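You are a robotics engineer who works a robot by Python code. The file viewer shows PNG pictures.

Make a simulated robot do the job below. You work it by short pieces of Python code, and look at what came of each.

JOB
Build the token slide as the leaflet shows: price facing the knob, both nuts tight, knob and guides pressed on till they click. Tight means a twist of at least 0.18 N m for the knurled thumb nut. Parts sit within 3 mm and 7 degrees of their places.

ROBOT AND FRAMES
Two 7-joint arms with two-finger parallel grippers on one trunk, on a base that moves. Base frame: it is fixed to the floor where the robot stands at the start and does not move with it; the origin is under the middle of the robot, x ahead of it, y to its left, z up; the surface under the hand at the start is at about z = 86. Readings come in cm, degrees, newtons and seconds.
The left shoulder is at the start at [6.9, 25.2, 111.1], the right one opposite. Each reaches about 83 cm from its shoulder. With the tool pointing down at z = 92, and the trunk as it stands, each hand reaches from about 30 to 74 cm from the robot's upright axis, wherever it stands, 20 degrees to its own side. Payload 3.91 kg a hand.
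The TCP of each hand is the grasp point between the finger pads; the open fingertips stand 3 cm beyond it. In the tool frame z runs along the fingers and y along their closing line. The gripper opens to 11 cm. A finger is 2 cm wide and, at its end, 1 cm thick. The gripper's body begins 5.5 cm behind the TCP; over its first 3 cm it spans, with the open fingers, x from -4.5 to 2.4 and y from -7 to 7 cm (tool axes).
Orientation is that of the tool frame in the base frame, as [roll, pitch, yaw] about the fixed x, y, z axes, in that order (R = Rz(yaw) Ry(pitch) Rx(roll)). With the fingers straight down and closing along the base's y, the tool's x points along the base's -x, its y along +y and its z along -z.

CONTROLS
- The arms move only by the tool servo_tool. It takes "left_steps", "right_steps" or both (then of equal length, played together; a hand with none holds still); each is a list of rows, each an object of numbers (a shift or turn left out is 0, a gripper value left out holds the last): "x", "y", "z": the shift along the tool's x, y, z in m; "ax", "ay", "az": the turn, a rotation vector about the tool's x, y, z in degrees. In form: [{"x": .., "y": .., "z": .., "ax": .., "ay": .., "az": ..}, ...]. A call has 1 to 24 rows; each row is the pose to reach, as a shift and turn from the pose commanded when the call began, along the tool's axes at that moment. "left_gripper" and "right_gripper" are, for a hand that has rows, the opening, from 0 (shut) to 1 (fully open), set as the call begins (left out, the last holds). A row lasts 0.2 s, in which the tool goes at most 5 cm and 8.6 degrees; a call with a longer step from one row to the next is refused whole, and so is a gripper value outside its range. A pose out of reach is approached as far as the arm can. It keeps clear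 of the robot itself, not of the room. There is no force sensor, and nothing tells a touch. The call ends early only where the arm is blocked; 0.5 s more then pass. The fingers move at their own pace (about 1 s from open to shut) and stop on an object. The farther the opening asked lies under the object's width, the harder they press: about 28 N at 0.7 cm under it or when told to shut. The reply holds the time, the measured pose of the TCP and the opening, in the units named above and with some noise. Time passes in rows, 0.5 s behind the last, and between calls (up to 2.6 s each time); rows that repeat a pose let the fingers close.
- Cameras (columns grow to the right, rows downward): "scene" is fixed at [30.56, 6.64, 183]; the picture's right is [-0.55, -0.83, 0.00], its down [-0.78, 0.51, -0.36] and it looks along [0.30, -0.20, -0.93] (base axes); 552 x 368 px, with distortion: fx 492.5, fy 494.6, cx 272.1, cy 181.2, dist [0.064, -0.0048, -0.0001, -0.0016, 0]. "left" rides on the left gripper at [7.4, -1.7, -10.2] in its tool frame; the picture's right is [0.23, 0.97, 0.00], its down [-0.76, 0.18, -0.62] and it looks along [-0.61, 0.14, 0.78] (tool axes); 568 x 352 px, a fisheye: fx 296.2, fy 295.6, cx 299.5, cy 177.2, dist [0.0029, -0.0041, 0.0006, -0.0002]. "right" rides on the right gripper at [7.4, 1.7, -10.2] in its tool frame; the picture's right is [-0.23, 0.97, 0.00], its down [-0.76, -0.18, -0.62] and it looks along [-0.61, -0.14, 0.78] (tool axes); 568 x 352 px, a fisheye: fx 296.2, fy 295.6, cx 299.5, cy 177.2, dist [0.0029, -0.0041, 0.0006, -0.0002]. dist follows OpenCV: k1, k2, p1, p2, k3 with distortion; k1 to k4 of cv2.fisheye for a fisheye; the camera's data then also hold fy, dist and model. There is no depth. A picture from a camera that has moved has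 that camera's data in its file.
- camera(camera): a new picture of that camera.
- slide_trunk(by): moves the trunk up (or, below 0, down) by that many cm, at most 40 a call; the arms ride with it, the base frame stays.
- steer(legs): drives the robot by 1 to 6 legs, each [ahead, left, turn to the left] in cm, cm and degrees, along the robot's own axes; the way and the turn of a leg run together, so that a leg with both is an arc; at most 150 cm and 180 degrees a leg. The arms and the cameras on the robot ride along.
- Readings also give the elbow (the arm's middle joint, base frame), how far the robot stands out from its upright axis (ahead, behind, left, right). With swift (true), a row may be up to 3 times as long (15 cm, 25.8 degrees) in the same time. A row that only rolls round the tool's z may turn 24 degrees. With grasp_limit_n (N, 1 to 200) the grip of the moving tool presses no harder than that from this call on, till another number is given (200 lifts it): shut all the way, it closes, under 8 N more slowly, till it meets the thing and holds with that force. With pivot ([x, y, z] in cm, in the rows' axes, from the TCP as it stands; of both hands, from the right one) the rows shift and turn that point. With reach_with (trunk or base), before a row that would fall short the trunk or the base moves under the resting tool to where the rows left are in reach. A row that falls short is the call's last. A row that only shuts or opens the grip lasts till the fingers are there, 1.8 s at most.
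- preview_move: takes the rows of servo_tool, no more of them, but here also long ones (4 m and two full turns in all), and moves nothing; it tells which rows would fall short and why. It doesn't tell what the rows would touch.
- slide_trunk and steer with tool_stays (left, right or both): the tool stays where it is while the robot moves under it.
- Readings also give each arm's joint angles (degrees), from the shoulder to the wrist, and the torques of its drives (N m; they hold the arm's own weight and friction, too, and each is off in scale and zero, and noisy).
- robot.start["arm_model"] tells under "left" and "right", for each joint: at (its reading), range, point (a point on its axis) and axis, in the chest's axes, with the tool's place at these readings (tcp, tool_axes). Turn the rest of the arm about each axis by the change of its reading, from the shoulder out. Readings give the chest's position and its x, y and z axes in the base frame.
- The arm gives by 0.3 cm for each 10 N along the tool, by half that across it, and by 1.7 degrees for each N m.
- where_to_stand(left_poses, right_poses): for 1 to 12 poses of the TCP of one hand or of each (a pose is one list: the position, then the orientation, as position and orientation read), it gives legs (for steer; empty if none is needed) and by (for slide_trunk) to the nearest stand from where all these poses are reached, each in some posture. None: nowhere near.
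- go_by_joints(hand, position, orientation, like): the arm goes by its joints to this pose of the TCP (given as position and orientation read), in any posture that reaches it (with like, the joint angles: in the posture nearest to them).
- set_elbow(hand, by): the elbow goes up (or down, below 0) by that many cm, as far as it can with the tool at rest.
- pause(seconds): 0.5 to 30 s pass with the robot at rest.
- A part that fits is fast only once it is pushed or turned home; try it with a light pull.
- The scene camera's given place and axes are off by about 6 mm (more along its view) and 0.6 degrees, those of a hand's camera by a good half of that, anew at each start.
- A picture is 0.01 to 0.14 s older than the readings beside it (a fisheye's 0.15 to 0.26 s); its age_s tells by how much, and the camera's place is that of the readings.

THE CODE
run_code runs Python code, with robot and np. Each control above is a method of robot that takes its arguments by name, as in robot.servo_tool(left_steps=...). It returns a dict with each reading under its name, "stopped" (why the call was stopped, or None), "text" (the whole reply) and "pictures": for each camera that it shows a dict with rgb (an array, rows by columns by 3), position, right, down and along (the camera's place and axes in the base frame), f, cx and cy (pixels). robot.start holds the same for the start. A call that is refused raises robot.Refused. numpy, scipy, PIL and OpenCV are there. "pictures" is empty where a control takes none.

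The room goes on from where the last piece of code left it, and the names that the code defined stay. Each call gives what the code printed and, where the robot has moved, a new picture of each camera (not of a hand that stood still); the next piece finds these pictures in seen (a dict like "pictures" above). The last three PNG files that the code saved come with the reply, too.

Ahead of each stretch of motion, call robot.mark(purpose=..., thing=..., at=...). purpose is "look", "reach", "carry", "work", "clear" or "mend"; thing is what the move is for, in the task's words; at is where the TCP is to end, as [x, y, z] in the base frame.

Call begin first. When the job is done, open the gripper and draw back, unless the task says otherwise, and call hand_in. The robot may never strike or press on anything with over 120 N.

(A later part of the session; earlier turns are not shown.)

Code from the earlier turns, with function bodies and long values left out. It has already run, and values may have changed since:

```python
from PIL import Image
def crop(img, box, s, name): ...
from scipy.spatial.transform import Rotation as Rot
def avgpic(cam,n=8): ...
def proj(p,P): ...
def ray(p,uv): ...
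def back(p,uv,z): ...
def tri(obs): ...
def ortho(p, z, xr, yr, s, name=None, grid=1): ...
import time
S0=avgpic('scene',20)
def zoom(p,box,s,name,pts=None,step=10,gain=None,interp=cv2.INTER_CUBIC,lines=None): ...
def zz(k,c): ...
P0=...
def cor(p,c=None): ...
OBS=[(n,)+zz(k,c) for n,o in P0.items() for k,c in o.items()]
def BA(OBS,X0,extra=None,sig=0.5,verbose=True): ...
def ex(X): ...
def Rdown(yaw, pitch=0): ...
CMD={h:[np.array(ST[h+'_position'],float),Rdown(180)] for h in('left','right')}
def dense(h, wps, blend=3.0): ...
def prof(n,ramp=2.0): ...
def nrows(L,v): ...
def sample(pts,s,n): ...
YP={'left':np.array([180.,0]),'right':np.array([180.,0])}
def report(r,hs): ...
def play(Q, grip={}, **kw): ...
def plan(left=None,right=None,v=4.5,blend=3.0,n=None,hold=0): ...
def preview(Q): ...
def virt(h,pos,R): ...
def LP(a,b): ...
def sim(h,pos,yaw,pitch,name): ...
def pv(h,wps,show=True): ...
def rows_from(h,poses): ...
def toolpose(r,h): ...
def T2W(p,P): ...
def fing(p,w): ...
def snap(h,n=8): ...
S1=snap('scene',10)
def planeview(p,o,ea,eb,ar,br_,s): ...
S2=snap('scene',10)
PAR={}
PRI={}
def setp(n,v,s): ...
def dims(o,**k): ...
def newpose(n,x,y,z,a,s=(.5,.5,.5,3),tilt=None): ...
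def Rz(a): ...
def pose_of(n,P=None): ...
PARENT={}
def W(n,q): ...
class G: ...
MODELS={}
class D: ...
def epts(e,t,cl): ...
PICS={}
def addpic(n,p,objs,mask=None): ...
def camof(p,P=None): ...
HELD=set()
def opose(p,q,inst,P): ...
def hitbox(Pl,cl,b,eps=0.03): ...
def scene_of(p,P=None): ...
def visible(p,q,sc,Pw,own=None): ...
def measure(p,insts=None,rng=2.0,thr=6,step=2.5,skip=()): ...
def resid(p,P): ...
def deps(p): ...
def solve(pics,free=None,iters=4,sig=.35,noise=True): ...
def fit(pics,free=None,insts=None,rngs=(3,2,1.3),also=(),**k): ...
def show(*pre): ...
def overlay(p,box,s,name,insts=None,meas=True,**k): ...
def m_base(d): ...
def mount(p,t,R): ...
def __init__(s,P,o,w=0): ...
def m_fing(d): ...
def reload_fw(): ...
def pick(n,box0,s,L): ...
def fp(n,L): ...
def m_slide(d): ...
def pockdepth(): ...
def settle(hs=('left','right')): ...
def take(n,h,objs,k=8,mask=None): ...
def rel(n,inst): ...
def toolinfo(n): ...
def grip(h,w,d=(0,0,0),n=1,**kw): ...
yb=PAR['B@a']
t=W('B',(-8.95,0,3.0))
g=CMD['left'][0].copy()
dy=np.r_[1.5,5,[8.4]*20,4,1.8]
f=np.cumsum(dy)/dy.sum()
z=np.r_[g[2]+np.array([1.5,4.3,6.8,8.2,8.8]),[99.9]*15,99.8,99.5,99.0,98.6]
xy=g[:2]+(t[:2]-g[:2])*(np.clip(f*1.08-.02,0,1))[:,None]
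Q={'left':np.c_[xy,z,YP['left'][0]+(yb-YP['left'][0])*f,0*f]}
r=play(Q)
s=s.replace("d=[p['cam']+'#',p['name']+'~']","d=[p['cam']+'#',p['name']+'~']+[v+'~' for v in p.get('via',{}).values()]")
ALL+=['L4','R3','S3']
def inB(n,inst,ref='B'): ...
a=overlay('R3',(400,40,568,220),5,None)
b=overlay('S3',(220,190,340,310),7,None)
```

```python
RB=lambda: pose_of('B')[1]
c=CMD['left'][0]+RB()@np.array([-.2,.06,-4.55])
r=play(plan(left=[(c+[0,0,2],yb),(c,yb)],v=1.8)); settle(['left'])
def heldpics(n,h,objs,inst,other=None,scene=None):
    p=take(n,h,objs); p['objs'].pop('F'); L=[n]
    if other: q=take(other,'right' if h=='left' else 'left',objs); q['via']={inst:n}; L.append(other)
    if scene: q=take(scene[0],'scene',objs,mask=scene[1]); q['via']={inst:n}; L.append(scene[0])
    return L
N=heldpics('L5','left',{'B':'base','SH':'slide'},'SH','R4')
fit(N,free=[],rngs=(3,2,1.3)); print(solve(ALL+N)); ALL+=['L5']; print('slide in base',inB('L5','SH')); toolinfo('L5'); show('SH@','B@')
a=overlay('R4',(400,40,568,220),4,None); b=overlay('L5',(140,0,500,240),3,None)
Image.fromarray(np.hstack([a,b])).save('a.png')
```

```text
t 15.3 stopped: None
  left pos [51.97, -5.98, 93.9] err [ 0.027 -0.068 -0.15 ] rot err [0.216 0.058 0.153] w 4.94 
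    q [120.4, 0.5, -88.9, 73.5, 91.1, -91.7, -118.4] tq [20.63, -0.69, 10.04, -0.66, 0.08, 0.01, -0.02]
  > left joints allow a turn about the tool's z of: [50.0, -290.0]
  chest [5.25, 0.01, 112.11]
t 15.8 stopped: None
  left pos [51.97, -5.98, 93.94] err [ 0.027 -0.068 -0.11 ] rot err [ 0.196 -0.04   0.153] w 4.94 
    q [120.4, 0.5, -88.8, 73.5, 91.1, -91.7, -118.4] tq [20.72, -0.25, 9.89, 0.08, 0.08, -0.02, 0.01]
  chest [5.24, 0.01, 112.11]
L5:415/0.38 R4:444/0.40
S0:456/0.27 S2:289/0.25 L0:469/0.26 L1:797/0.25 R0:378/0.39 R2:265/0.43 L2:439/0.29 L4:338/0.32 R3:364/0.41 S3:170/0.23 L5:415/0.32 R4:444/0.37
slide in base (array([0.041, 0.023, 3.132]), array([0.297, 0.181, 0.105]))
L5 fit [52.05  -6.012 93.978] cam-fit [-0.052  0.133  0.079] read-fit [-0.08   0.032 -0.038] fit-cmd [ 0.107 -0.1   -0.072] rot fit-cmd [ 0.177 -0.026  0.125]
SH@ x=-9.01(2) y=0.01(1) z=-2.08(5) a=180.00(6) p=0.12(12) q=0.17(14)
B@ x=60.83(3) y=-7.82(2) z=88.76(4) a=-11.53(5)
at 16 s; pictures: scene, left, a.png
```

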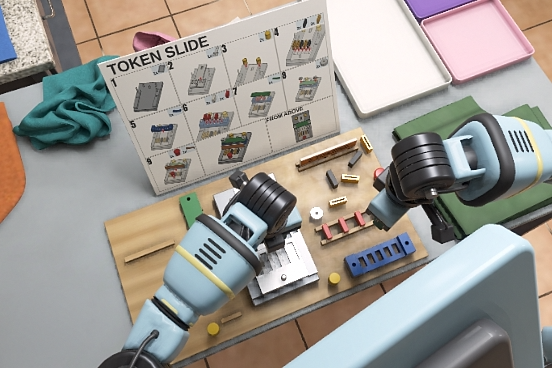

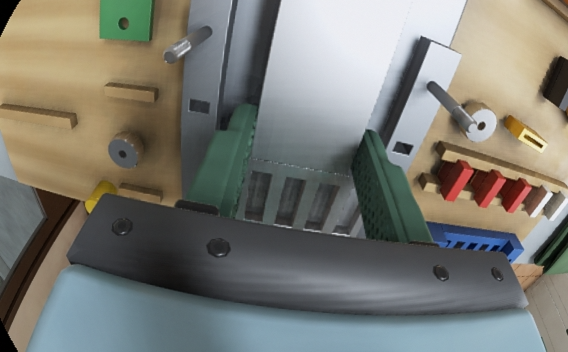

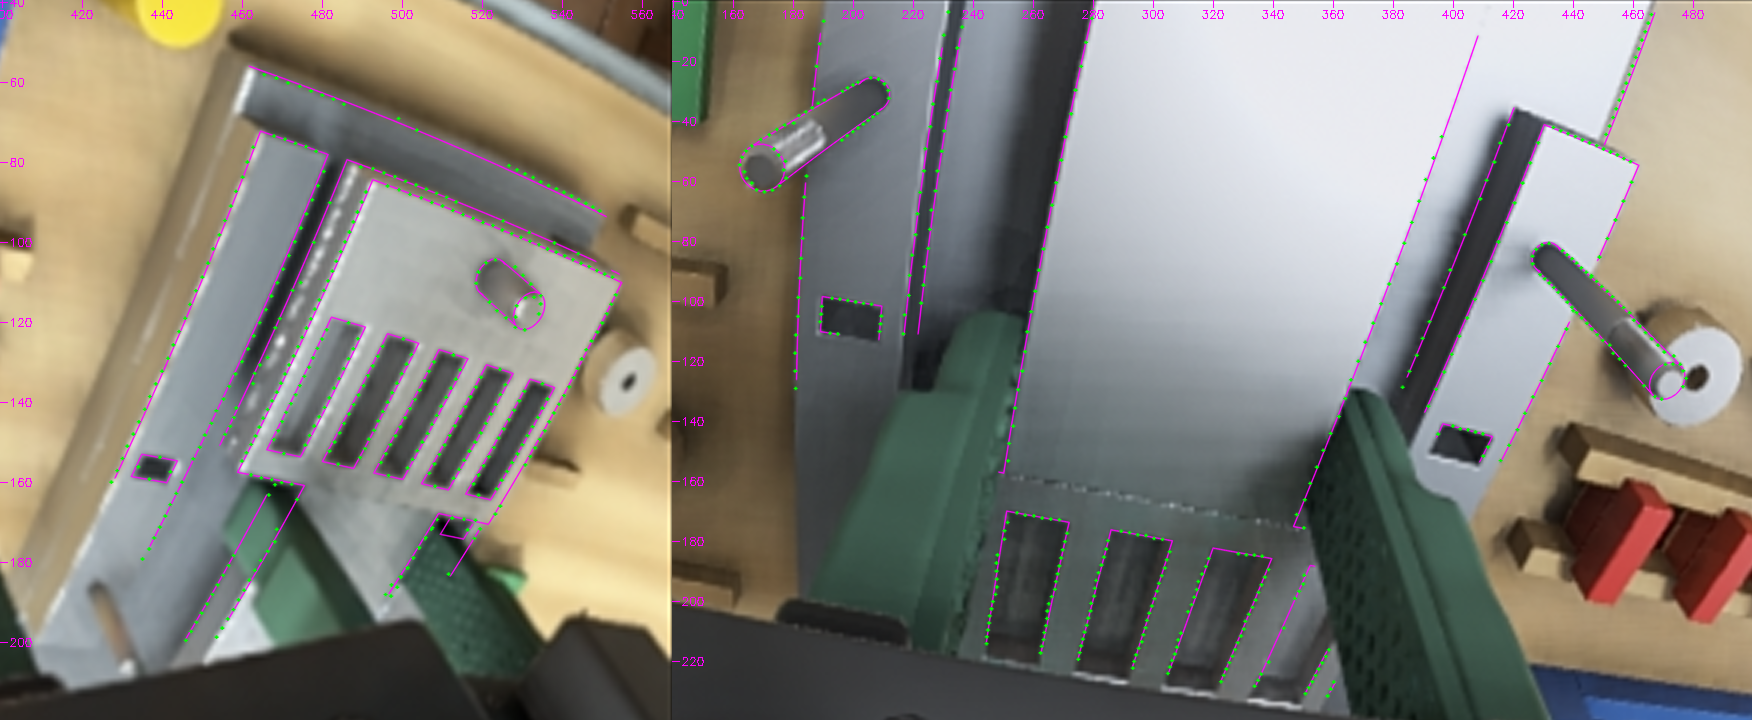

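```python
c=CMD['left'][0]+RB()@np.array([-.02,0,-2.0])
r=play(plan(left=[(c,yb)],v=.7)); settle(['left'])
N=heldpics('L6','left',{'B':'base','SH':'slide'},'SH','R5')
fit(N,free=[],rngs=(3,2,1.3)); print(solve(ALL+N)); print('slide in base',inB('L6','SH')); toolinfo('L6'); show('SH@','B@')
a=overlay('R5',(400,40,568,220),4,None,meas=False); b=overlay('L6',(140,0,500,240),3,None,meas=False)
Image.fromarray(np.hstack([a,b])).save('a.png')
```

```text
t 17.2 stopped: None
  left pos [51.99, -5.91, 91.96] err [ 0.067 -0.002 -0.09 ] rot err [ 0.196 -0.04   0.153] w 4.94 
    q [118.6, 0.6, -89.7, 73.8, 89.5, -90.3, -118.2] tq [19.96, -0.72, 9.77, -0.55, 0.06, 0.08, -0.03]
  > left joints allow a turn about the tool's z of: [50.0, -290.0]
  chest [5.24, 0.01, 112.11]
t 17.7 stopped: None
  left pos [52.0, -5.91, 91.96] err [ 0.077 -0.002 -0.09 ] rot err [0.118 0.078 0.153] w 4.94 
    q [118.6, 0.6, -89.7, 73.8, 89.6, -90.3, -118.2] tq [20.83, -0.89, 9.58, 0.67, 0.09, 0.03, 0.03]
  chest [5.24, 0.01, 112.11]
L6:418/0.42 R5:432/0.35
S0:456/0.26 S2:289/0.25 L0:469/0.26 L1:797/0.27 R0:378/0.39 R2:265/0.47 L2:439/0.30 L4:338/0.30 R3:364/0.43 S3:170/0.22 L5:415/0.27 L6:418/0.36 R5:432/0.34
slide in base (array([-0.037,  0.021,  1.16 ]), array([0.075, 0.205, 0.132]))
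L6 fit [51.968 -5.987 92.01 ] cam-fit [-0.085  0.079  0.123] read-fit [ 0.032  0.077 -0.05 ] fit-cmd [ 0.045 -0.079 -0.04 ] rot fit-cmd [0.069 0.001 0.122]
SH@ x=-9.00(2) y=0.01(1) z=-2.10(5) a=180.01(6) p=0.01(12) q=0.19(15)
B@ x=60.82(3) y=-7.81(2) z=88.75(4) a=-11.56(5)
at 18 s; pictures: scene, left, a.png
```

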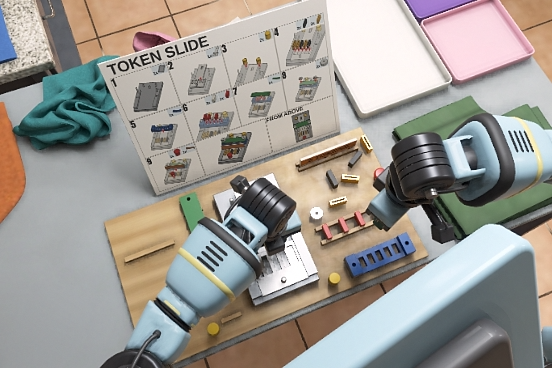

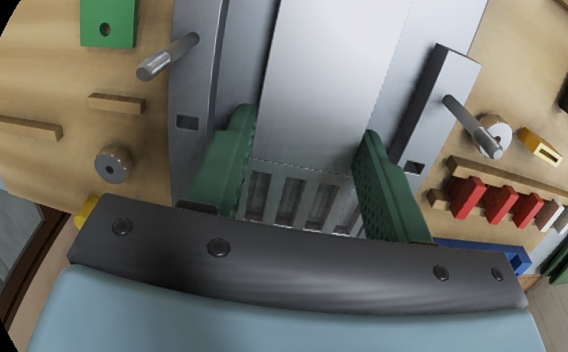

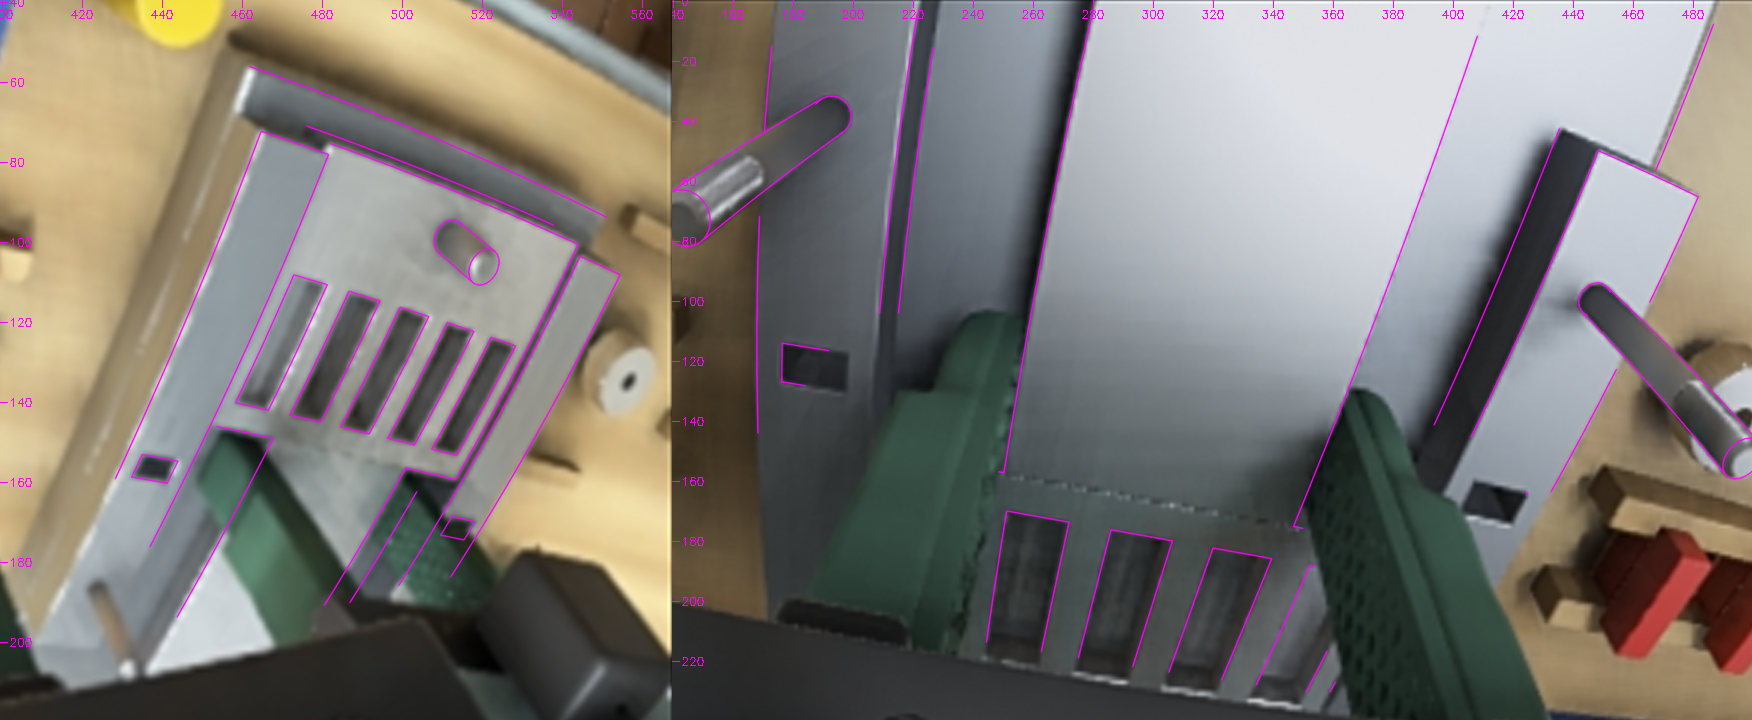

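```python
ALL=[n for n in ALL if n not in('R3',)]+['L6']
X2={}
for n in P0:
    X2[n]=tri([(camof(p),uv) for m,p,uv in OBS if m==n])[0]
print({k:v.round(2).tolist() for k,v in X2.items() if k[0] not in 'p'})
def m_guide(d):
    g=G(); g.cyl('c',0,0,-d.h,0,d.r,bot=True); return g
def m_nut(d):
    g=G(); g.cyl('c',0,0,-d.h,0,d.r,bot=True); g.circ('hole',0,0,0,d.hr); return g
def m_knob(d):
    g=G(); g.cyl('c',0,0,-d.h1,0,d.r); g.cyl('s',0,0,-d.h,-d.h1,d.r2,top=False,bot=True); return g
def m_brass(d):
    g=G(); g.box('b',-d.l,d.l,-d.w,d.w,-d.h,0,bot='',vert=True); g.rect('slit',-d.sl,d.sl,-d.sw,d.sw,0); return g
def m_black(d):
    g=G(); g.box('b',-d.l,d.l,-d.w,d.w,-d.h,0,bot='',vert=True); return g
def m_pawl(d):
    g=G(); g.box('b',-d.l,d.l,-d.w,d.w,-d.h,0,bot='rl',vert=True); g.B.append((-d.sl,d.sl,-d.w,d.w,-d.sh,-d.h)); return g
def m_cover(d):
    g=G(); g.box('b',-d.w,d.w,-d.l,d.l,-d.h,0,bot=''); g.circ('hl',d.hu,d.hv,0,d.hr); g.circ('hr',d.hu,-d.hv,0,d.hr); return g
def m_bridge(d):
    g=G()
    for s,k in((1,'L'),(-1,'R')):
        v0,v1=sorted((s*d.li,s*d.l)); g.box('e'+k,d.u0,d.u1,v0,v1,-d.h,0,vert=False); g.circ('h'+k,0,s*d.hv,0,d.hr); g.line('eb'+k,(d.u0,s*d.l,-d.h),(d.u1,s*d.l,-d.h))
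    g.box('deck',d.u0,d.u1,-d.li,d.li,-d.h,-d.dz); g.line('bn',(d.u0,-d.l,-d.h),(d.u0,d.l,-d.h)); g.line('bf',(d.u1,-d.l,-d.h),(d.u1,d.l,-d.h))
    for i in range(5): g.rect('w%d'%i,d.su-d.sl,d.su+d.sl,(2-i)*d.pp-d.sw,(2-i)*d.pp+d.sw,-d.dz)
    return g
def m_sign(d):
    g=G(); g.box('b',-d.t,d.t,-d.l,d.l,-d.h,0,bot='rl',vert=True); return g
MODELS.update(guide=m_guide,nut=m_nut,knob=m_knob,brass=m_brass,black=m_black,pawl=m_pawl,cover=m_cover,bridge=m_bridge,sign=m_sign)
dims('guide',r=(1.03,.1),h=(2.6,.4)); dims('nut',r=(1.25,.1),h=(1.6,.4),hr=(.25,.1)); dims('knob',r=(1.4,.15),h1=(.8,.4),h=(2.6,.5),r2=(1.0,.2))
dims('brass',l=(1.8,.1),w=(.5,.1),h=(2,.4),sl=(1.3,.2),sw=(.12,.1)); dims('black',l=(1.8,.1),w=(.45,.1),h=(2,.4)); dims('pawl',l=(1.45,.15),w=(.48,.1),h=(1.0,.3),sl=(.9,0),sh=(2.2,0))
dims('cover',w=(1.8,.2),l=(6.7,.2),h=(.5,.2),hu=(0,.1),hv=(5.7,.1),hr=(.38,.1))
dims('bridge',li=(4.7,.2),l=(6.7,.2),u0=(-2,.2),u1=(2,.2),h=(2.3,.4),hv=(5.7,.1),hr=(.38,.1),dz=(1.2,.4),su=(0,.2),sl=(1.0,.2),pp=(1.8,.05),sw=(.55,.1))
dims('sign',t=(.25,.1),l=(6.3,.3),h=(2.6,.5))
LO={}
def loose(n,m,x,a,rot=True): newpose(n,*x,a,(.5,.5,.5,8 if rot else 0)); LO[n]=m
for n,m in(('gL','guide'),('gR','guide'),('nutL','nut'),('nutR','nut'),('knob','knob')): loose(n,m,X2[n],0,False)
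for n,a in(('b1',77),('b2',48),('b3',-9)): loose(n,'brass',X2[n],a)
for n,a in(('k1',-7),('k2',-65)): loose(n,'black',X2[n],a)
for n in('r1','r2','r3','w1','w2'): loose(n,'pawl',X2[n],-11.5)
loose('cov','cover',(X2['grN']+X2['grF'])/2,78.5); loose('bri','bridge',(X2['brL']+X2['brR'])/2,-11.5); loose('sig','sign',(X2['sgL']+X2['sgR'])/2,-11.5)
addpic('S1',S1,{},mask=[[(260,95),(552,95),(552,190),(370,180),(338,172),(335,192),(312,192),(312,162),(260,162)],[(110,368),(112,318),(176,310),(190,293),(218,273),(262,268),(290,283),(312,305),(310,368)]])
S0['mask'].append([(368,245),(382,222),(400,200),(395,190),(440,160),(440,250),(410,255),(378,263)]); S2['mask'].append([(366,205),(390,175),(390,140),(552,100),(552,250),(400,235),(380,232)]); PICS['S3']['mask'].append(S2['mask'][-1])
for n in('S0','S1','S2','S3','L0','R0','R2','L1','L2','L4','L5','L6'): PICS[n]['objs'].update(LO)
overlay('R0',(210,15,420,225),6,'a.png',meas=False); overlay('L4',(390,0,568,250),5,'b.png',meas=False)
```

```text
{'brL': [39.3, -17.49, 89.24], 'brR': [37.05, -28.64, 89.16], 'nutR': [51.85, -17.78, 88.39], 'nutL': [48.9, 6.79, 88.41], 'grN': [57.79, 4.52, 88.11], 'grF': [68.9, 2.28, 88.23], 'gR': [39.28, -12.81, 89.43], 'gL': [44.28, 11.07, 89.28], 'knob': [51.28, -33.51, 89.02], 'bNR': [40.91, -10.46, 88.53], 'bNL': [43.47, 2.49, 88.55], 'bFR': [63.96, -15.13, 88.64], 'bFL': [66.55, -2.25, 88.62], 'shR': [50.85, -11.63, 90.19], 'shL': [53.15, -0.44, 90.12], 'matNR': [32.75, -31.26, 87.37], 'stR': [54.9, -12.49, 94.48], 'stL': [57.71, -1.45, 93.34], 'tail': [48.73, 13.66, 88.7], 'slot': [52.28, 15.26, 88.94], 'spin': [69.23, 11.91, 89.76], 'b1': [51.57, -22.83, 88.73], 'b2': [54.17, -28.0, 88.89], 'b3': [58.73, -35.74, 88.67], 'k1': [56.24, -24.78, 88.73], 'k2': [57.01, -31.52, 88.88], 'r1': [47.59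, -17.15, 89.07], 'r2': [46.91, -20.65, 88.97], 'r3': [46.21, -24.17, 88.92], 'w1': [45.43, -27.72, 89.04], 'w2': [44.86, -31.31, 88.88], 'sgR': [59.91, -33.49, 90.79], 'sgL': [62.56, -21.0, 90.87]}
at 18 s; pictures: a.png, b.png
```

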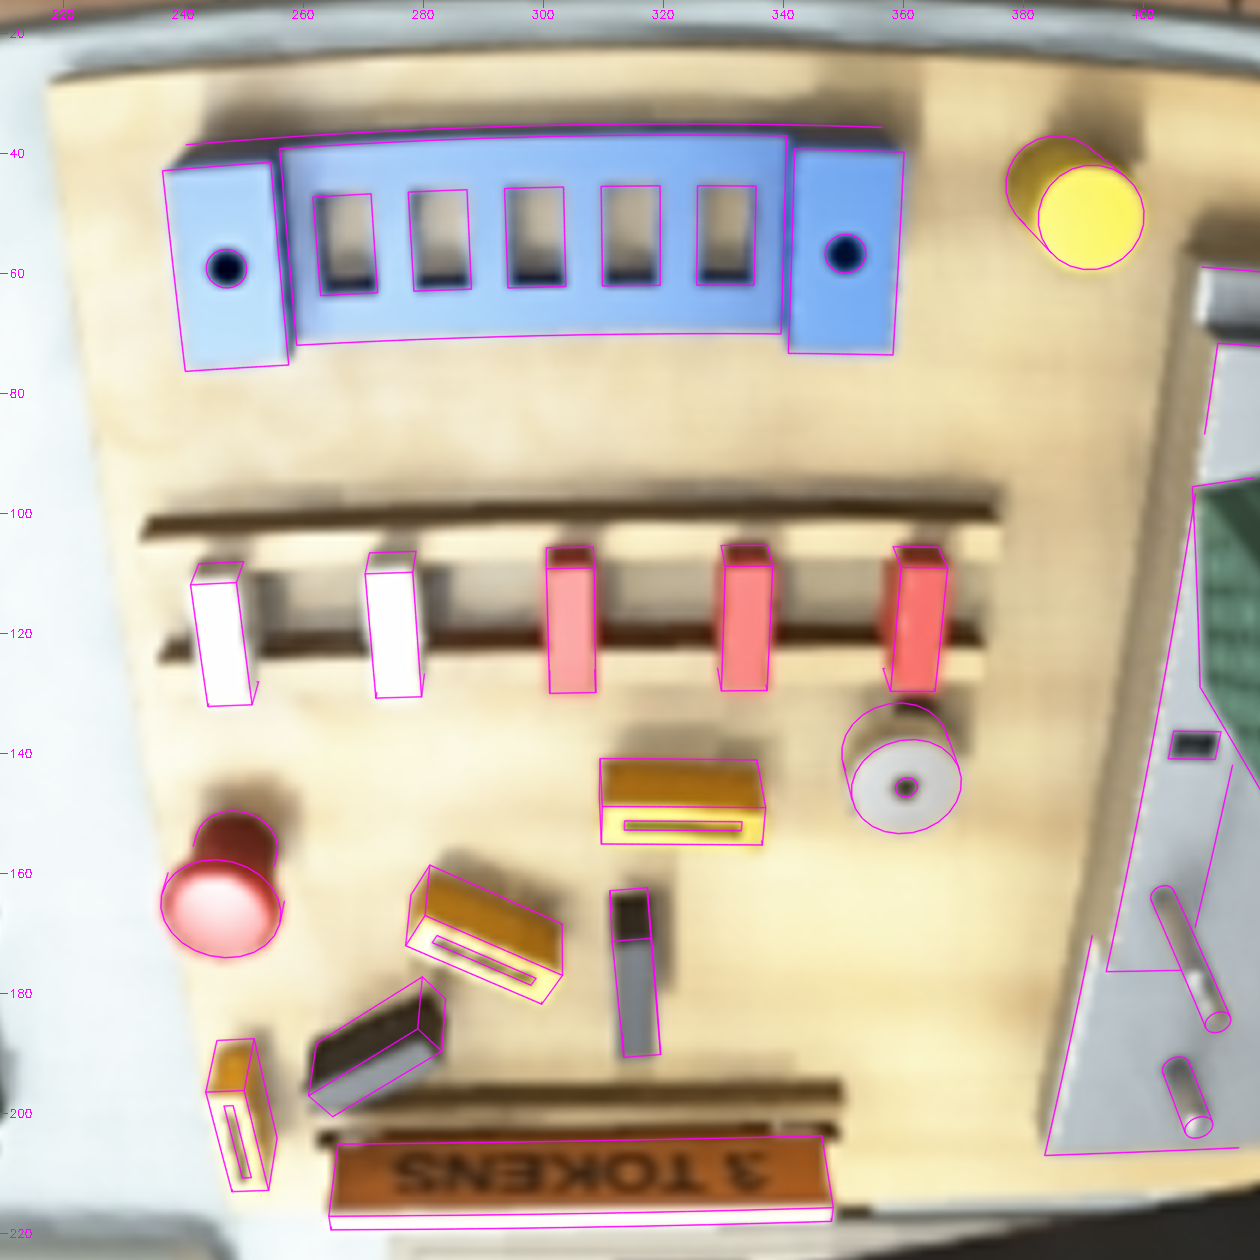

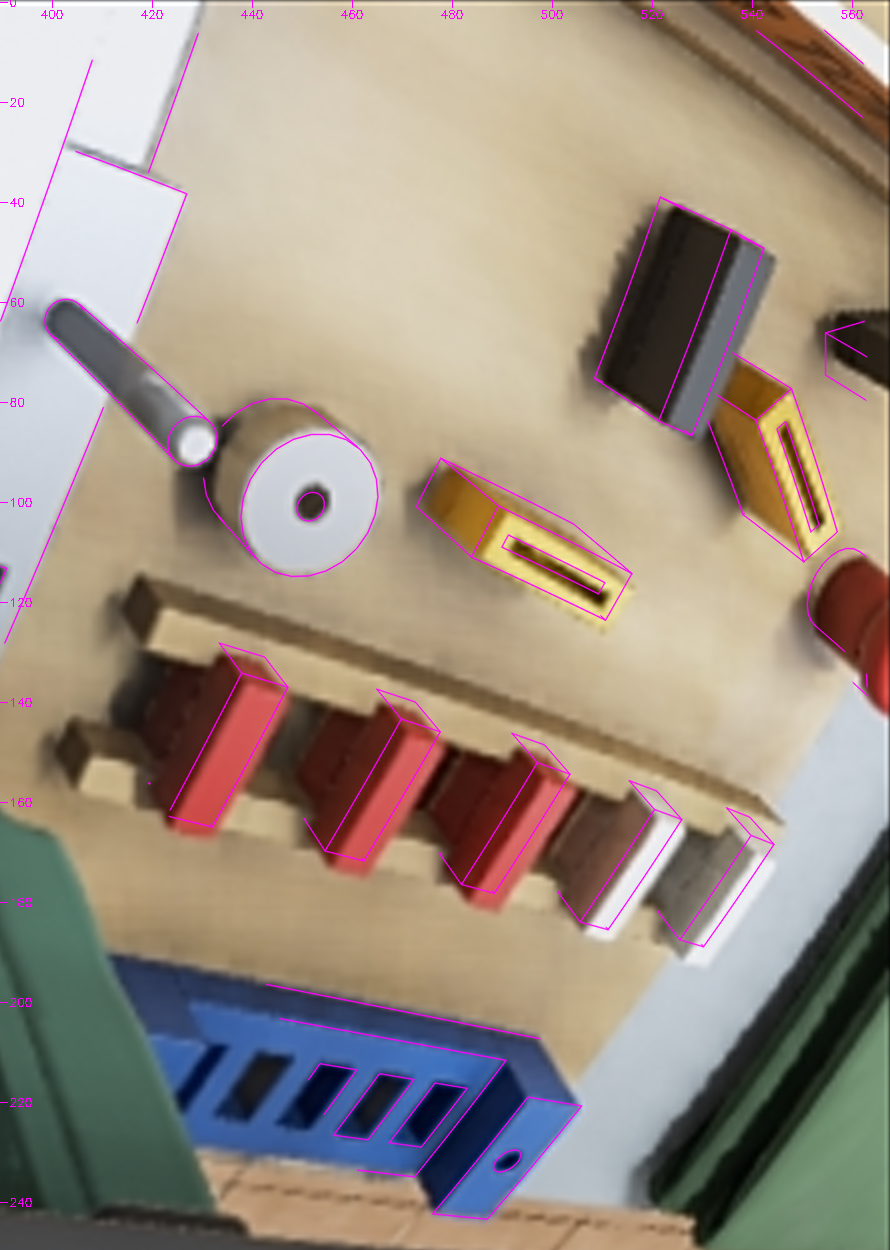

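```python
s=open('fw.py').read()
i0=s.index('def resid(p,P):'); i1=s.index('def fit(')
s=s[:i0]+r'''
def blocks(p): return [i for i in p['objs'] if p['M'].get(i) or any(k[0]==i for k in p.get('K',[]))]
def bres(p,q,inst,P,cache=None):
    t,R=opose(p,q,inst,P)
    if cache is None:
        m=p['objs'][inst];d=D(P,m,p.get('w',0));M=p['M'].get(inst,{});Ps=[];Ms=[];Ws=[]
        if M:
            g=MODELS[m](d);cl=R.T@(q['position']-t)
            for n,v in M.items():
                if n in g.E: Ps.append(epts(g.E[n],v[:,0],cl));Ms.append(v);Ws.append(np.full(len(v),1/np.sqrt(1+len(v)/3)))
        for i,ex_,uv in p.get('K',[]):
            if i==inst:
                X=np.array(eval(ex_,{'d':d}),float);Ps.append(np.array([X,X]));Ms.append(np.array([[0,uv[0],uv[1],1,0],[0,uv[0],uv[1],0,1]]));Ws.append(np.array([.6,.6]))
        cache=(np.concatenate(Ps),np.concatenate(Ms),np.concatenate(Ws))
    Pl,Ms,w=cache
    return ((proj(q,Pl@R.T+t)-Ms[:,1:3])*Ms[:,3:5]).sum(1),w,cache
def resid(p,P):
    q=camof(p,P);B=[bres(p,q,i,P) for i in blocks(p)]
    return (np.concatenate([b[0] for b in B]),np.concatenate([b[1] for b in B])) if B else (np.zeros(0),np.zeros(0))
def bdeps(p,inst):
    d=[inst+'@'];k=inst
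    while k in PARENT: k=PARENT[k];d.append(k+'@')
    if inst in p.get('via',{}): d.append(p['via'][inst]+'~')
    return tuple(d)
def deps(p): return tuple([p['cam']+'#',p['name']+'~']+[x for i in blocks(p) for x in bdeps(p,i)+(p['objs'][i]+'.',)])
SD={}
def solve(pics,free=None,iters=4,sig=.35,noise=True,rob=.6):
    pics=[PICS[p] if isinstance(p,str) else p for p in pics];dp=tuple(set(x for p in pics for x in deps(p)))
    names=[n for n in PAR if n.startswith(dp) and PRI[n][1]>0 and(free is None or n.startswith(tuple(free)) or(noise and '~' in n))]
    mu=np.array([PRI[n][0] for n in names]);sg=np.array([PRI[n][1] for n in names]);Js=None
    for it in range(iters):
        x=np.array([PAR[n] for n in names]);H=np.diag(1/sg**2);b=(x-mu)/sg**2
        if it%4==0:
            Js=[]
            for p in pics:
                q=camof(p);ins=blocks(p);B=[bres(p,q,i,PAR) for i in ins];o=np.r_[0,np.cumsum([len(z[0]) for z in B])].astype(int);J=np.zeros((o[-1],len(names)));bd=[bdeps(p,i) for i in ins];dd=deps(p)
                for j,n in enumerate(names):
                    if not n.startswith(dd): continue
                    v=PAR[n];PAR[n]=v+1e-3;isc=n.startswith((p['cam']+'#',p['name']+'~'));q2=camof(p) if isc else q
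                    for k,i in enumerate(ins):
                        if n.startswith(p['objs'][i]+'.'): J[o[k]:o[k+1],j]=(bres(p,q2,i,PAR)[0]-B[k][0])/1e-3
                        elif isc or n.startswith(bd[k]): J[o[k]:o[k+1],j]=(bres(p,q2,i,PAR,B[k][2])[0]-B[k][0])/1e-3
                    PAR[n]=v
                Js.append(J)
        for p,J in zip(pics,Js):
            r,w=resid(p,PAR);ww=w**2/sig**2/(1+(r/(rob if it else 2.5*rob))**2);H+=J.T@(J*ww[:,None]);b+=J.T@(r*ww)
        dx=-np.linalg.solve(H,b)
        for n,v in zip(names,x+dx): PAR[n]=float(v)
    for n,v in zip(names,np.sqrt(np.diag(np.linalg.inv(H)))): SD[n]=v
    for c in CAL: CAL[c]=np.array([PAR[f'{c}#{i}'] for i in range(6)])
    return ' '.join(f"{p['name']}:{len(r)}/{1.48*np.median(abs(r)) if len(r) else 0:.2f}" for p in pics for r in[resid(p,PAR)[0]])
'''+s[i1:]
open('fw.py','w').write(s); reload_fw()
t0=time.time()
PAR['k1@a']=-11; PAR['k2@a']=-70; PAR['pawl.h']=.8
ALL=['S0','S1','S2','S3','L0','R0','R2','L1','L2','L4','L5','L6']
fit(ALL,free=[k+'@' for k in LO]+[m+'.' for m in set(LO.values())],insts=list(LO),rngs=(3,2),noise=False); print(time.time()-t0)
fit(ALL,rngs=(1.4,)); print(time.time()-t0)
show(*[m+'.' for m in sorted(set(LO.values()))]); show(*[k+'@' for k in LO]); show('B@','left#','right#','scene#')
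```

```text
S0:896/0.26 S1:400/0.26 S2:822/0.27 S3:586/0.29 L0:997/0.26 R0:1148/0.34 R2:886/0.33 L1:953/0.27 L2:536/0.30 L4:948/0.28 L5:832/0.27 L6:775/0.36
5.371797561645508
S0:890/0.23 S1:392/0.19 S2:817/0.21 S3:575/0.21 L0:998/0.25 R0:1132/0.34 R2:880/0.29 L1:970/0.27 L2:536/0.29 L4:945/0.22 L5:860/0.24 L6:803/0.28
9.15971326828003
black. l=1.78(1) w=0.48(1) h=2.03(2)
brass. l=1.79(1) w=0.48(0) h=2.02(2) sl=1.30(20) sw=0.15(1)
bridge. li=4.69(1) l=6.69(1) u0=-1.98(1) u1=1.98(1) h=2.42(3) hv=5.69(1) hr=0.34(1) dz=1.28(2) su=-0.01(1) sl=1.03(1) pp=1.80(0) sw=0.53(0)
cover. w=1.78(1) l=6.68(1) h=0.47(2) hu=-0.00(1) hv=5.69(2) hr=0.37(1)
guide. r=1.02(1) h=2.60(4)
knob. r=1.35(3) h1=0.80(40) h=2.64(8) r2=1.04(2)
nut. r=1.24(1) h=1.15(2) hr=0.29(1)
pawl. l=1.48(0) w=0.47(0) h=1.10(2) sl=0.90(0) sh=2.20(0)
sign. t=0.30(1) l=6.31(2) h=3.08(3)
gL@ x=44.23(2) y=11.06(3) z=89.45(5) a=0.00(0)
gR@ x=39.29(2) y=-12.81(2) z=89.42(6) a=0.00(0)
nutL@ x=48.96(2) y=6.80(2) z=88.38(4) a=0.00(0)
nutR@ x=51.92(2) y=-17.78(2) z=88.37(4) a=0.00(0)
knob@ x=51.19(4) y=-33.40(4) z=89.44(8) a=0.00(0)
b1@ x=51.52(2) y=-22.74(3) z=88.93(4) a=73.41(21)
b2@ x=54.20(3) y=-27.97(3) z=88.94(4) a=50.50(43)
b3@ x=58.74(8) y=-35.66(6) z=88.85(9) a=-10.56(80)
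k1@ x=56.19(3) y=-24.81(2) z=88.96(4) a=-9.63(38)
k2@ x=57.19(3) y=-31.58(4) z=88.98(6) a=-73.71(77)
r1@ x=47.50(2) y=-17.09(2) z=89.29(4) a=-11.51(45)
r2@ x=46.78(2) y=-20.62(2) z=89.30(4) a=-11.86(57)
r3@ x=46.06(2) y=-24.14(2) z=89.30(4) a=-12.20(59)
w1@ x=45.33(3) y=-27.66(3) z=89.29(4) a=-11.12(67)
w2@ x=44.84(3) y=-31.40(3) z=88.69(5) a=-12.93(90)
cov@ x=63.40(2) y=3.39(2) z=88.08(4) a=78.38(9)
bri@ x=38.18(3) y=-23.03(2) z=89.23(4) a=-11.49(7)
sig@ x=61.19(3) y=-27.20(4) z=90.85(5) a=-11.60(19)
B@ x=60.81(3) y=-7.78(2) z=88.76(4) a=-11.56(5)
left# 0=-0.34(1) 1=0.07(2) 2=0.44(3) 3=0.61(4) 4=0.11(4) 5=0.16(4)
right# 0=-0.06(2) 1=-0.03(3) 2=0.27(3) 3=-0.12(7) 4=-0.08(5) 5=-0.23(5)
scene# 0=-0.36(12) 1=0.04(15) 2=-0.16(8) 3=0.64(9) 4=0.05(7) 5=0.22(4)
at 18 s; pictures: none, as the robot has not moved
```

```python
for k,v in zip('xyza',(44.61,-31.19,89.29,-11.5)): setp('w2@'+k,v,PRI['w2@'+k][1])
def P_(n): return pose_of(n)[0]
def mk(purpose,thing,at): robot.mark(purpose=purpose,thing=thing,at=[round(float(v),1) for v in at])
up=lambda h: np.array([0,0,h],float)
c=CMD['left'][0].copy(); gl=P_('gL')+up(1.9); gr=P_('gR')+up(1.9)
mk('clear','slide',c+up(5)); grip('left',6.2)
Q=plan(left=[(c+up(5.5),yb),(gl+up(6),yb),(gl,yb)],right=[(gr+up(5),205),(gr,205)],v=3.2,blend=3)
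preview(Q)
mk('reach','guides',gl); r=play(Q,grip={'right':3.4}); settle()
newpose('S1',0,0,1.18,0,(.3,.1,.05,.5)); PARENT['S1']='B'
BS={'B':'base','S1':'slide'}
take('L7','left',{**BS,**LO}); take('R6','right',{**BS,**LO})
fit(['L7','R6'],free=['gL@','gR@'],rngs=(3,2,1.3)); print(rel('L7','gL'),rel('R6','gR')); toolinfo('L7'); toolinfo('R6')
Image.fromarray(np.vstack([overlay('L7',(0,0,568,250),3,None,meas=False),overlay('R6',(0,0,568,250),3,None,meas=False)])).save('a.png')
```

```text
t 18.3 stopped: None
  left pos [52.0, -5.93, 91.98] err [ 0.077 -0.022 -0.07 ] rot err [ 0.098 -0.02   0.153] w 6.19 
    q [118.5, 0.5, -89.7, 73.7, 89.5, -90.3, -118.3] tq [18.59, -0.81, 8.37, 0.23, 0.01, 0.03, 0.05]
  > left joints allow a turn about the tool's z of: [50.0, -290.0]
  chest [5.22, 0.01, 112.11]
11 rows; every row is in reach
t 21.0 stopped: None
  left pos [44.33, 11.02, 91.17] err [ 0.096 -0.041 -0.18 ] rot err [ 0.196 -0.04   0.153] w 6.19 
    q [117.1, 33.1, -89.1, 113.8, 88.5, -90.7, -110.8] tq [15.66, -1.18, 8.76, 0.02, 0.08, 0.02, -0.07]
  right pos [39.33, -12.76, 91.39] err [0.043 0.051 0.068] rot err [-0.084  0.181 -0.2  ] w 3.41 
    q [114.8, 37.9, -86.5, 125.3, -92.2, 92.7, -117.5] tq [15.22, 0.01, 7.52, -0.09, -0.21, 0.09, -0.1]
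  > left joints allow a turn about the tool's z of: [60.0, -280.0]
  > right joints allow a turn about the tool's z of: [290.0, -50.0]
  chest [5.02, 0.08, 111.99]
t 21.5 stopped: None
  left pos [44.33, 11.0, 91.17] err [ 0.096 -0.061 -0.18 ] rot err [0.216 0.058 0.153] w 6.19 
    q [117.1, 33.1, -89.1, 113.8, 88.5, -90.7, -110.8] tq [16.12, -0.59, 8.8, 0.19, 0.13, -0.02, 0.0]
  right pos [39.33, -12.77, 91.38] err [0.043 0.041 0.058] rot err [-0.084  0.181 -0.2  ] w 3.41 
    q [114.8, 37.9, -86.5, 125.3, -92.2, 92.7, -117.5] tq [15.39, -1.0, 7.44, -0.34, -0.19, 0.13, -0.14]
  chest [5.03, 0.07, 111.98]
L7:314/0.44 R6:871/0.33
(array([ 0.218,  0.022, -1.913]), np.float64(-168.59262857042194)) (array([-0.085, -0.026, -2.012]), np.float64(-24.808086384835885))
L7 fit [44.36  11.062 91.238] cam-fit [-0.062  0.101  0.036] read-fit [-0.03  -0.062 -0.068] fit-cmd [ 0.126  0.001 -0.112] rot fit-cmd [0.196 0.036 0.145]
R6 fit [ 39.363 -12.746  91.418] cam-fit [ 0.016 -0.023 -0.128] read-fit [-0.033 -0.024 -0.038] fit-cmd [0.076 0.065 0.096] rot fit-cmd [-0.118  0.082 -0.192]
at 21 s; pictures: scene, right, left, a.png
```

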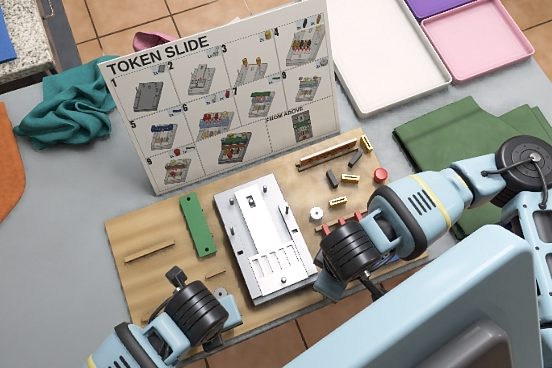

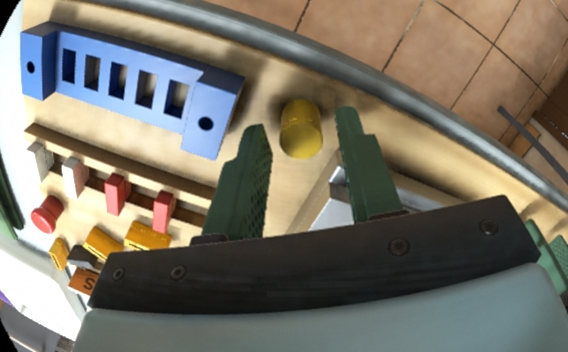

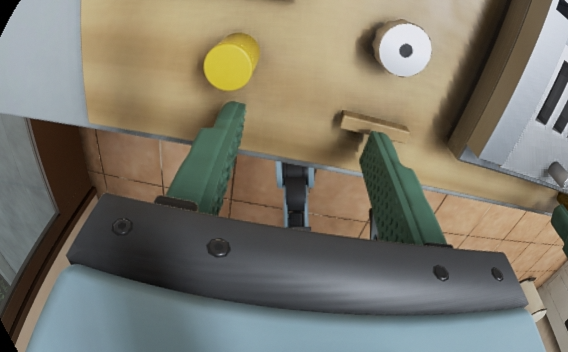

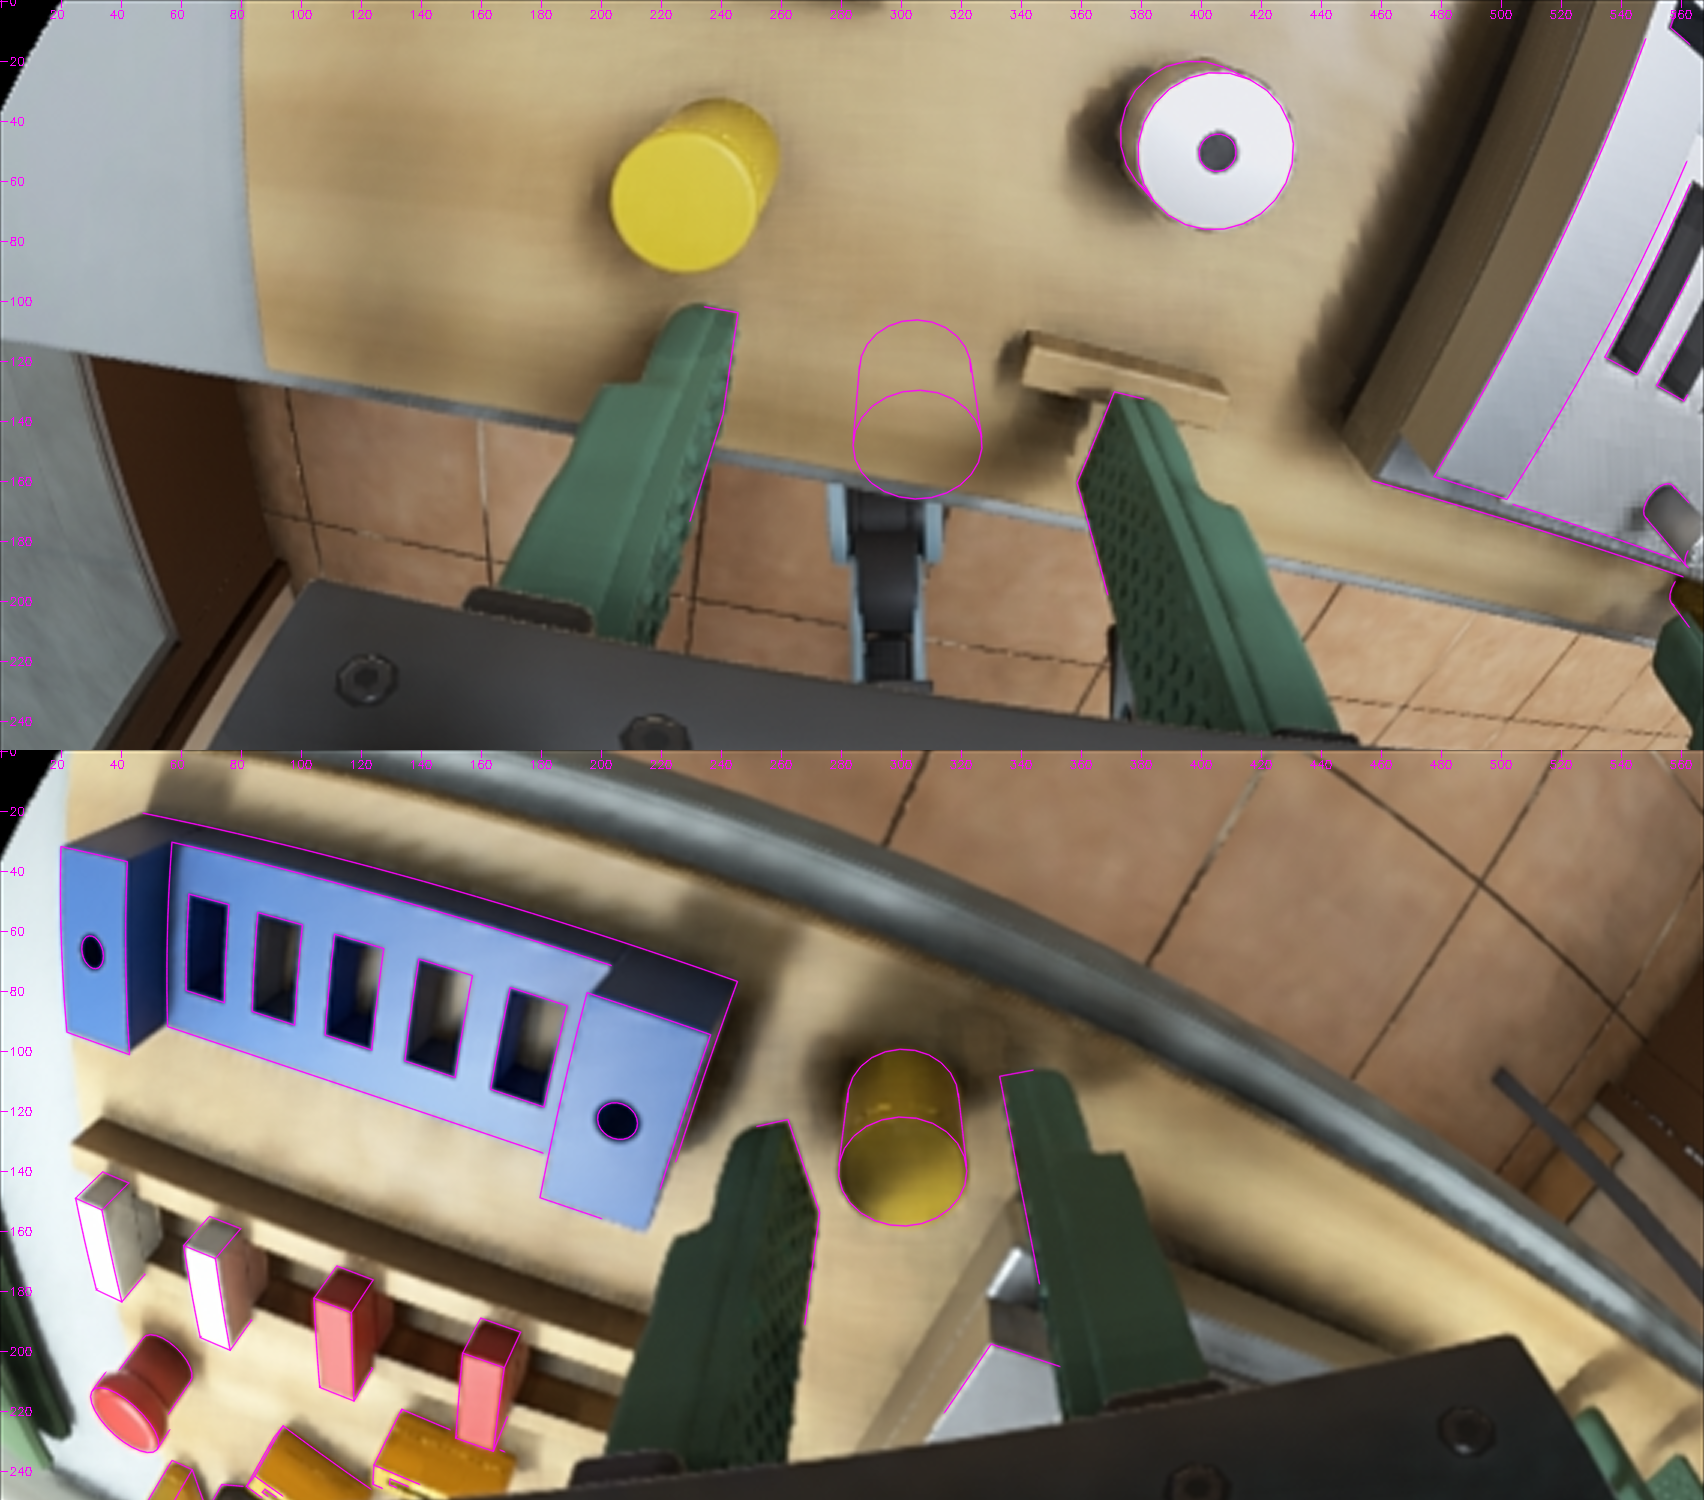

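```python
print(Q['left'])
q=camof(PICS['L7']); x=back(q,(227.5,67),89.44); print('now',x)
newpose('gL2',*x,0,(.5,.5,.3,0)); PICS['L7']['objs'].pop('gL'); PICS['L7']['M'].pop('gL',None); PICS['L7']['objs']['gL2']='guide'
fit(['L7'],free=['gL2@'],rngs=(3,2,1.3)); show('gL2@')
take('S4','scene',{**BS,**LO,'gL2':'guide'},mask=[[(60,368),(120,310),(170,262),(245,290),(245,368)],[(310,300),(318,225),(400,170),(552,130),(552,300)]])
fit(['S4','L7'],free=['S1@'],insts=['S1','B'],rngs=(2,1.3)); show('S1@')
a=overlay('L6',(20,120,180,260),5,None,insts=['gL','nutL'],meas=False); b=overlay('S4',(170,170,340,345),4,None,meas=False)
Image.fromarray(np.hstack([a,b])).save('a.png')
```

```text
[[ 51.923  -5.908  93.238 -11.553   0.   ]
 [ 51.859  -5.768  95.895 -11.553   0.   ]
 [ 50.921  -3.696  97.492 -11.553   0.   ]
 [ 49.696  -0.992  97.492 -11.553   0.   ]
 [ 48.47    1.712  97.46  -11.553   0.   ]
 [ 47.244   4.417  97.428 -11.553   0.   ]
 [ 46.019   7.122  97.396 -11.553   0.   ]
 [ 44.812   9.785  97.058 -11.553   0.   ]
 [ 44.238  11.052  94.616 -11.553   0.   ]
 [ 44.234  11.061  92.241 -11.553   0.   ]
 [ 44.234  11.061  91.35  -11.553   0.   ]]
now [48.138 14.428 89.44 ]
L7:373/0.37
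gL2@ x=48.15(2) y=14.42(2) z=89.54(7) a=0.00(0)
S4:399/0.24 L7:378/0.32
S1@ x=-0.04(1) y=-0.02(2) z=1.16(2) a=0.25(11)
at 21 s; pictures: a.png
```

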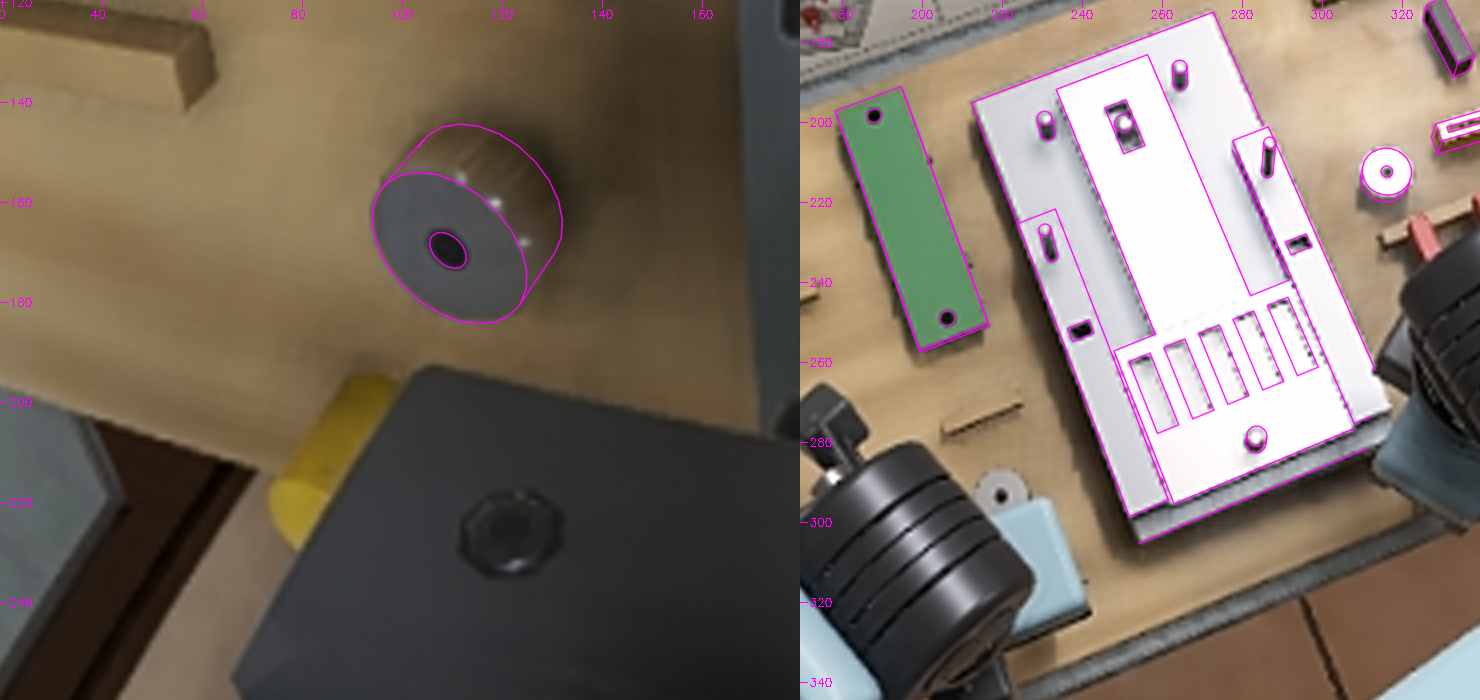

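```python
LO.pop('gL'); c=CMD['left'][0].copy(); gl=np.r_[P_('gL2')[:2],91.42]
mk('mend','left guide',gl)
r=play(plan(left=[(c+up(2.6),yb),(gl+up(2.6),yb),(gl,yb)],v=2.0,blend=1.3),grip={'left':4.5}); settle(['left'])
take('L8','left',{**BS,**LO,'gL2':'guide'})
fit(['L8'],free=[],rngs=(3,2,1.3)); print(rel('L8','gL2')); toolinfo('L8')
overlay('L8',(100,0,568,250),2,'a.png',meas=False)
```

```text
t 23.2 stopped: None
  left pos [48.27, 14.32, 91.41] err [ 0.122 -0.104 -0.01 ] rot err [0.216 0.058 0.153] w 4.49 
    q [117.7, 36.3, -89.0, 107.8, 88.9, -90.7, -120.0] tq [16.12, -1.03, 9.22, 0.54, 0.06, 0.01, 0.09]
  > left joints allow a turn about the tool's z of: [50.0, -290.0]
  chest [5.13, -0.03, 111.86]
t 23.7 stopped: None
  left pos [48.26, 14.3, 91.41] err [ 0.112 -0.124 -0.01 ] rot err [0.216 0.058 0.153] w 4.49 
    q [117.7, 36.3, -89.0, 107.8, 88.9, -90.7, -120.0] tq [16.71, -0.82, 8.77, 0.07, 0.11, 0.0, 0.02]
  chest [5.13, -0.03, 111.86]
L8:294/0.34
(array([-0.007, -0.11 , -1.844]), np.float64(-168.59426551412554))
L8 fit [48.12  14.311 91.381] cam-fit [-0.013  0.071  0.136] read-fit [ 0.14  -0.011  0.029] fit-cmd [-0.028 -0.113 -0.039] rot fit-cmd [0.217 0.028 0.147]
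at 24 s; pictures: scene, left, a.png
```

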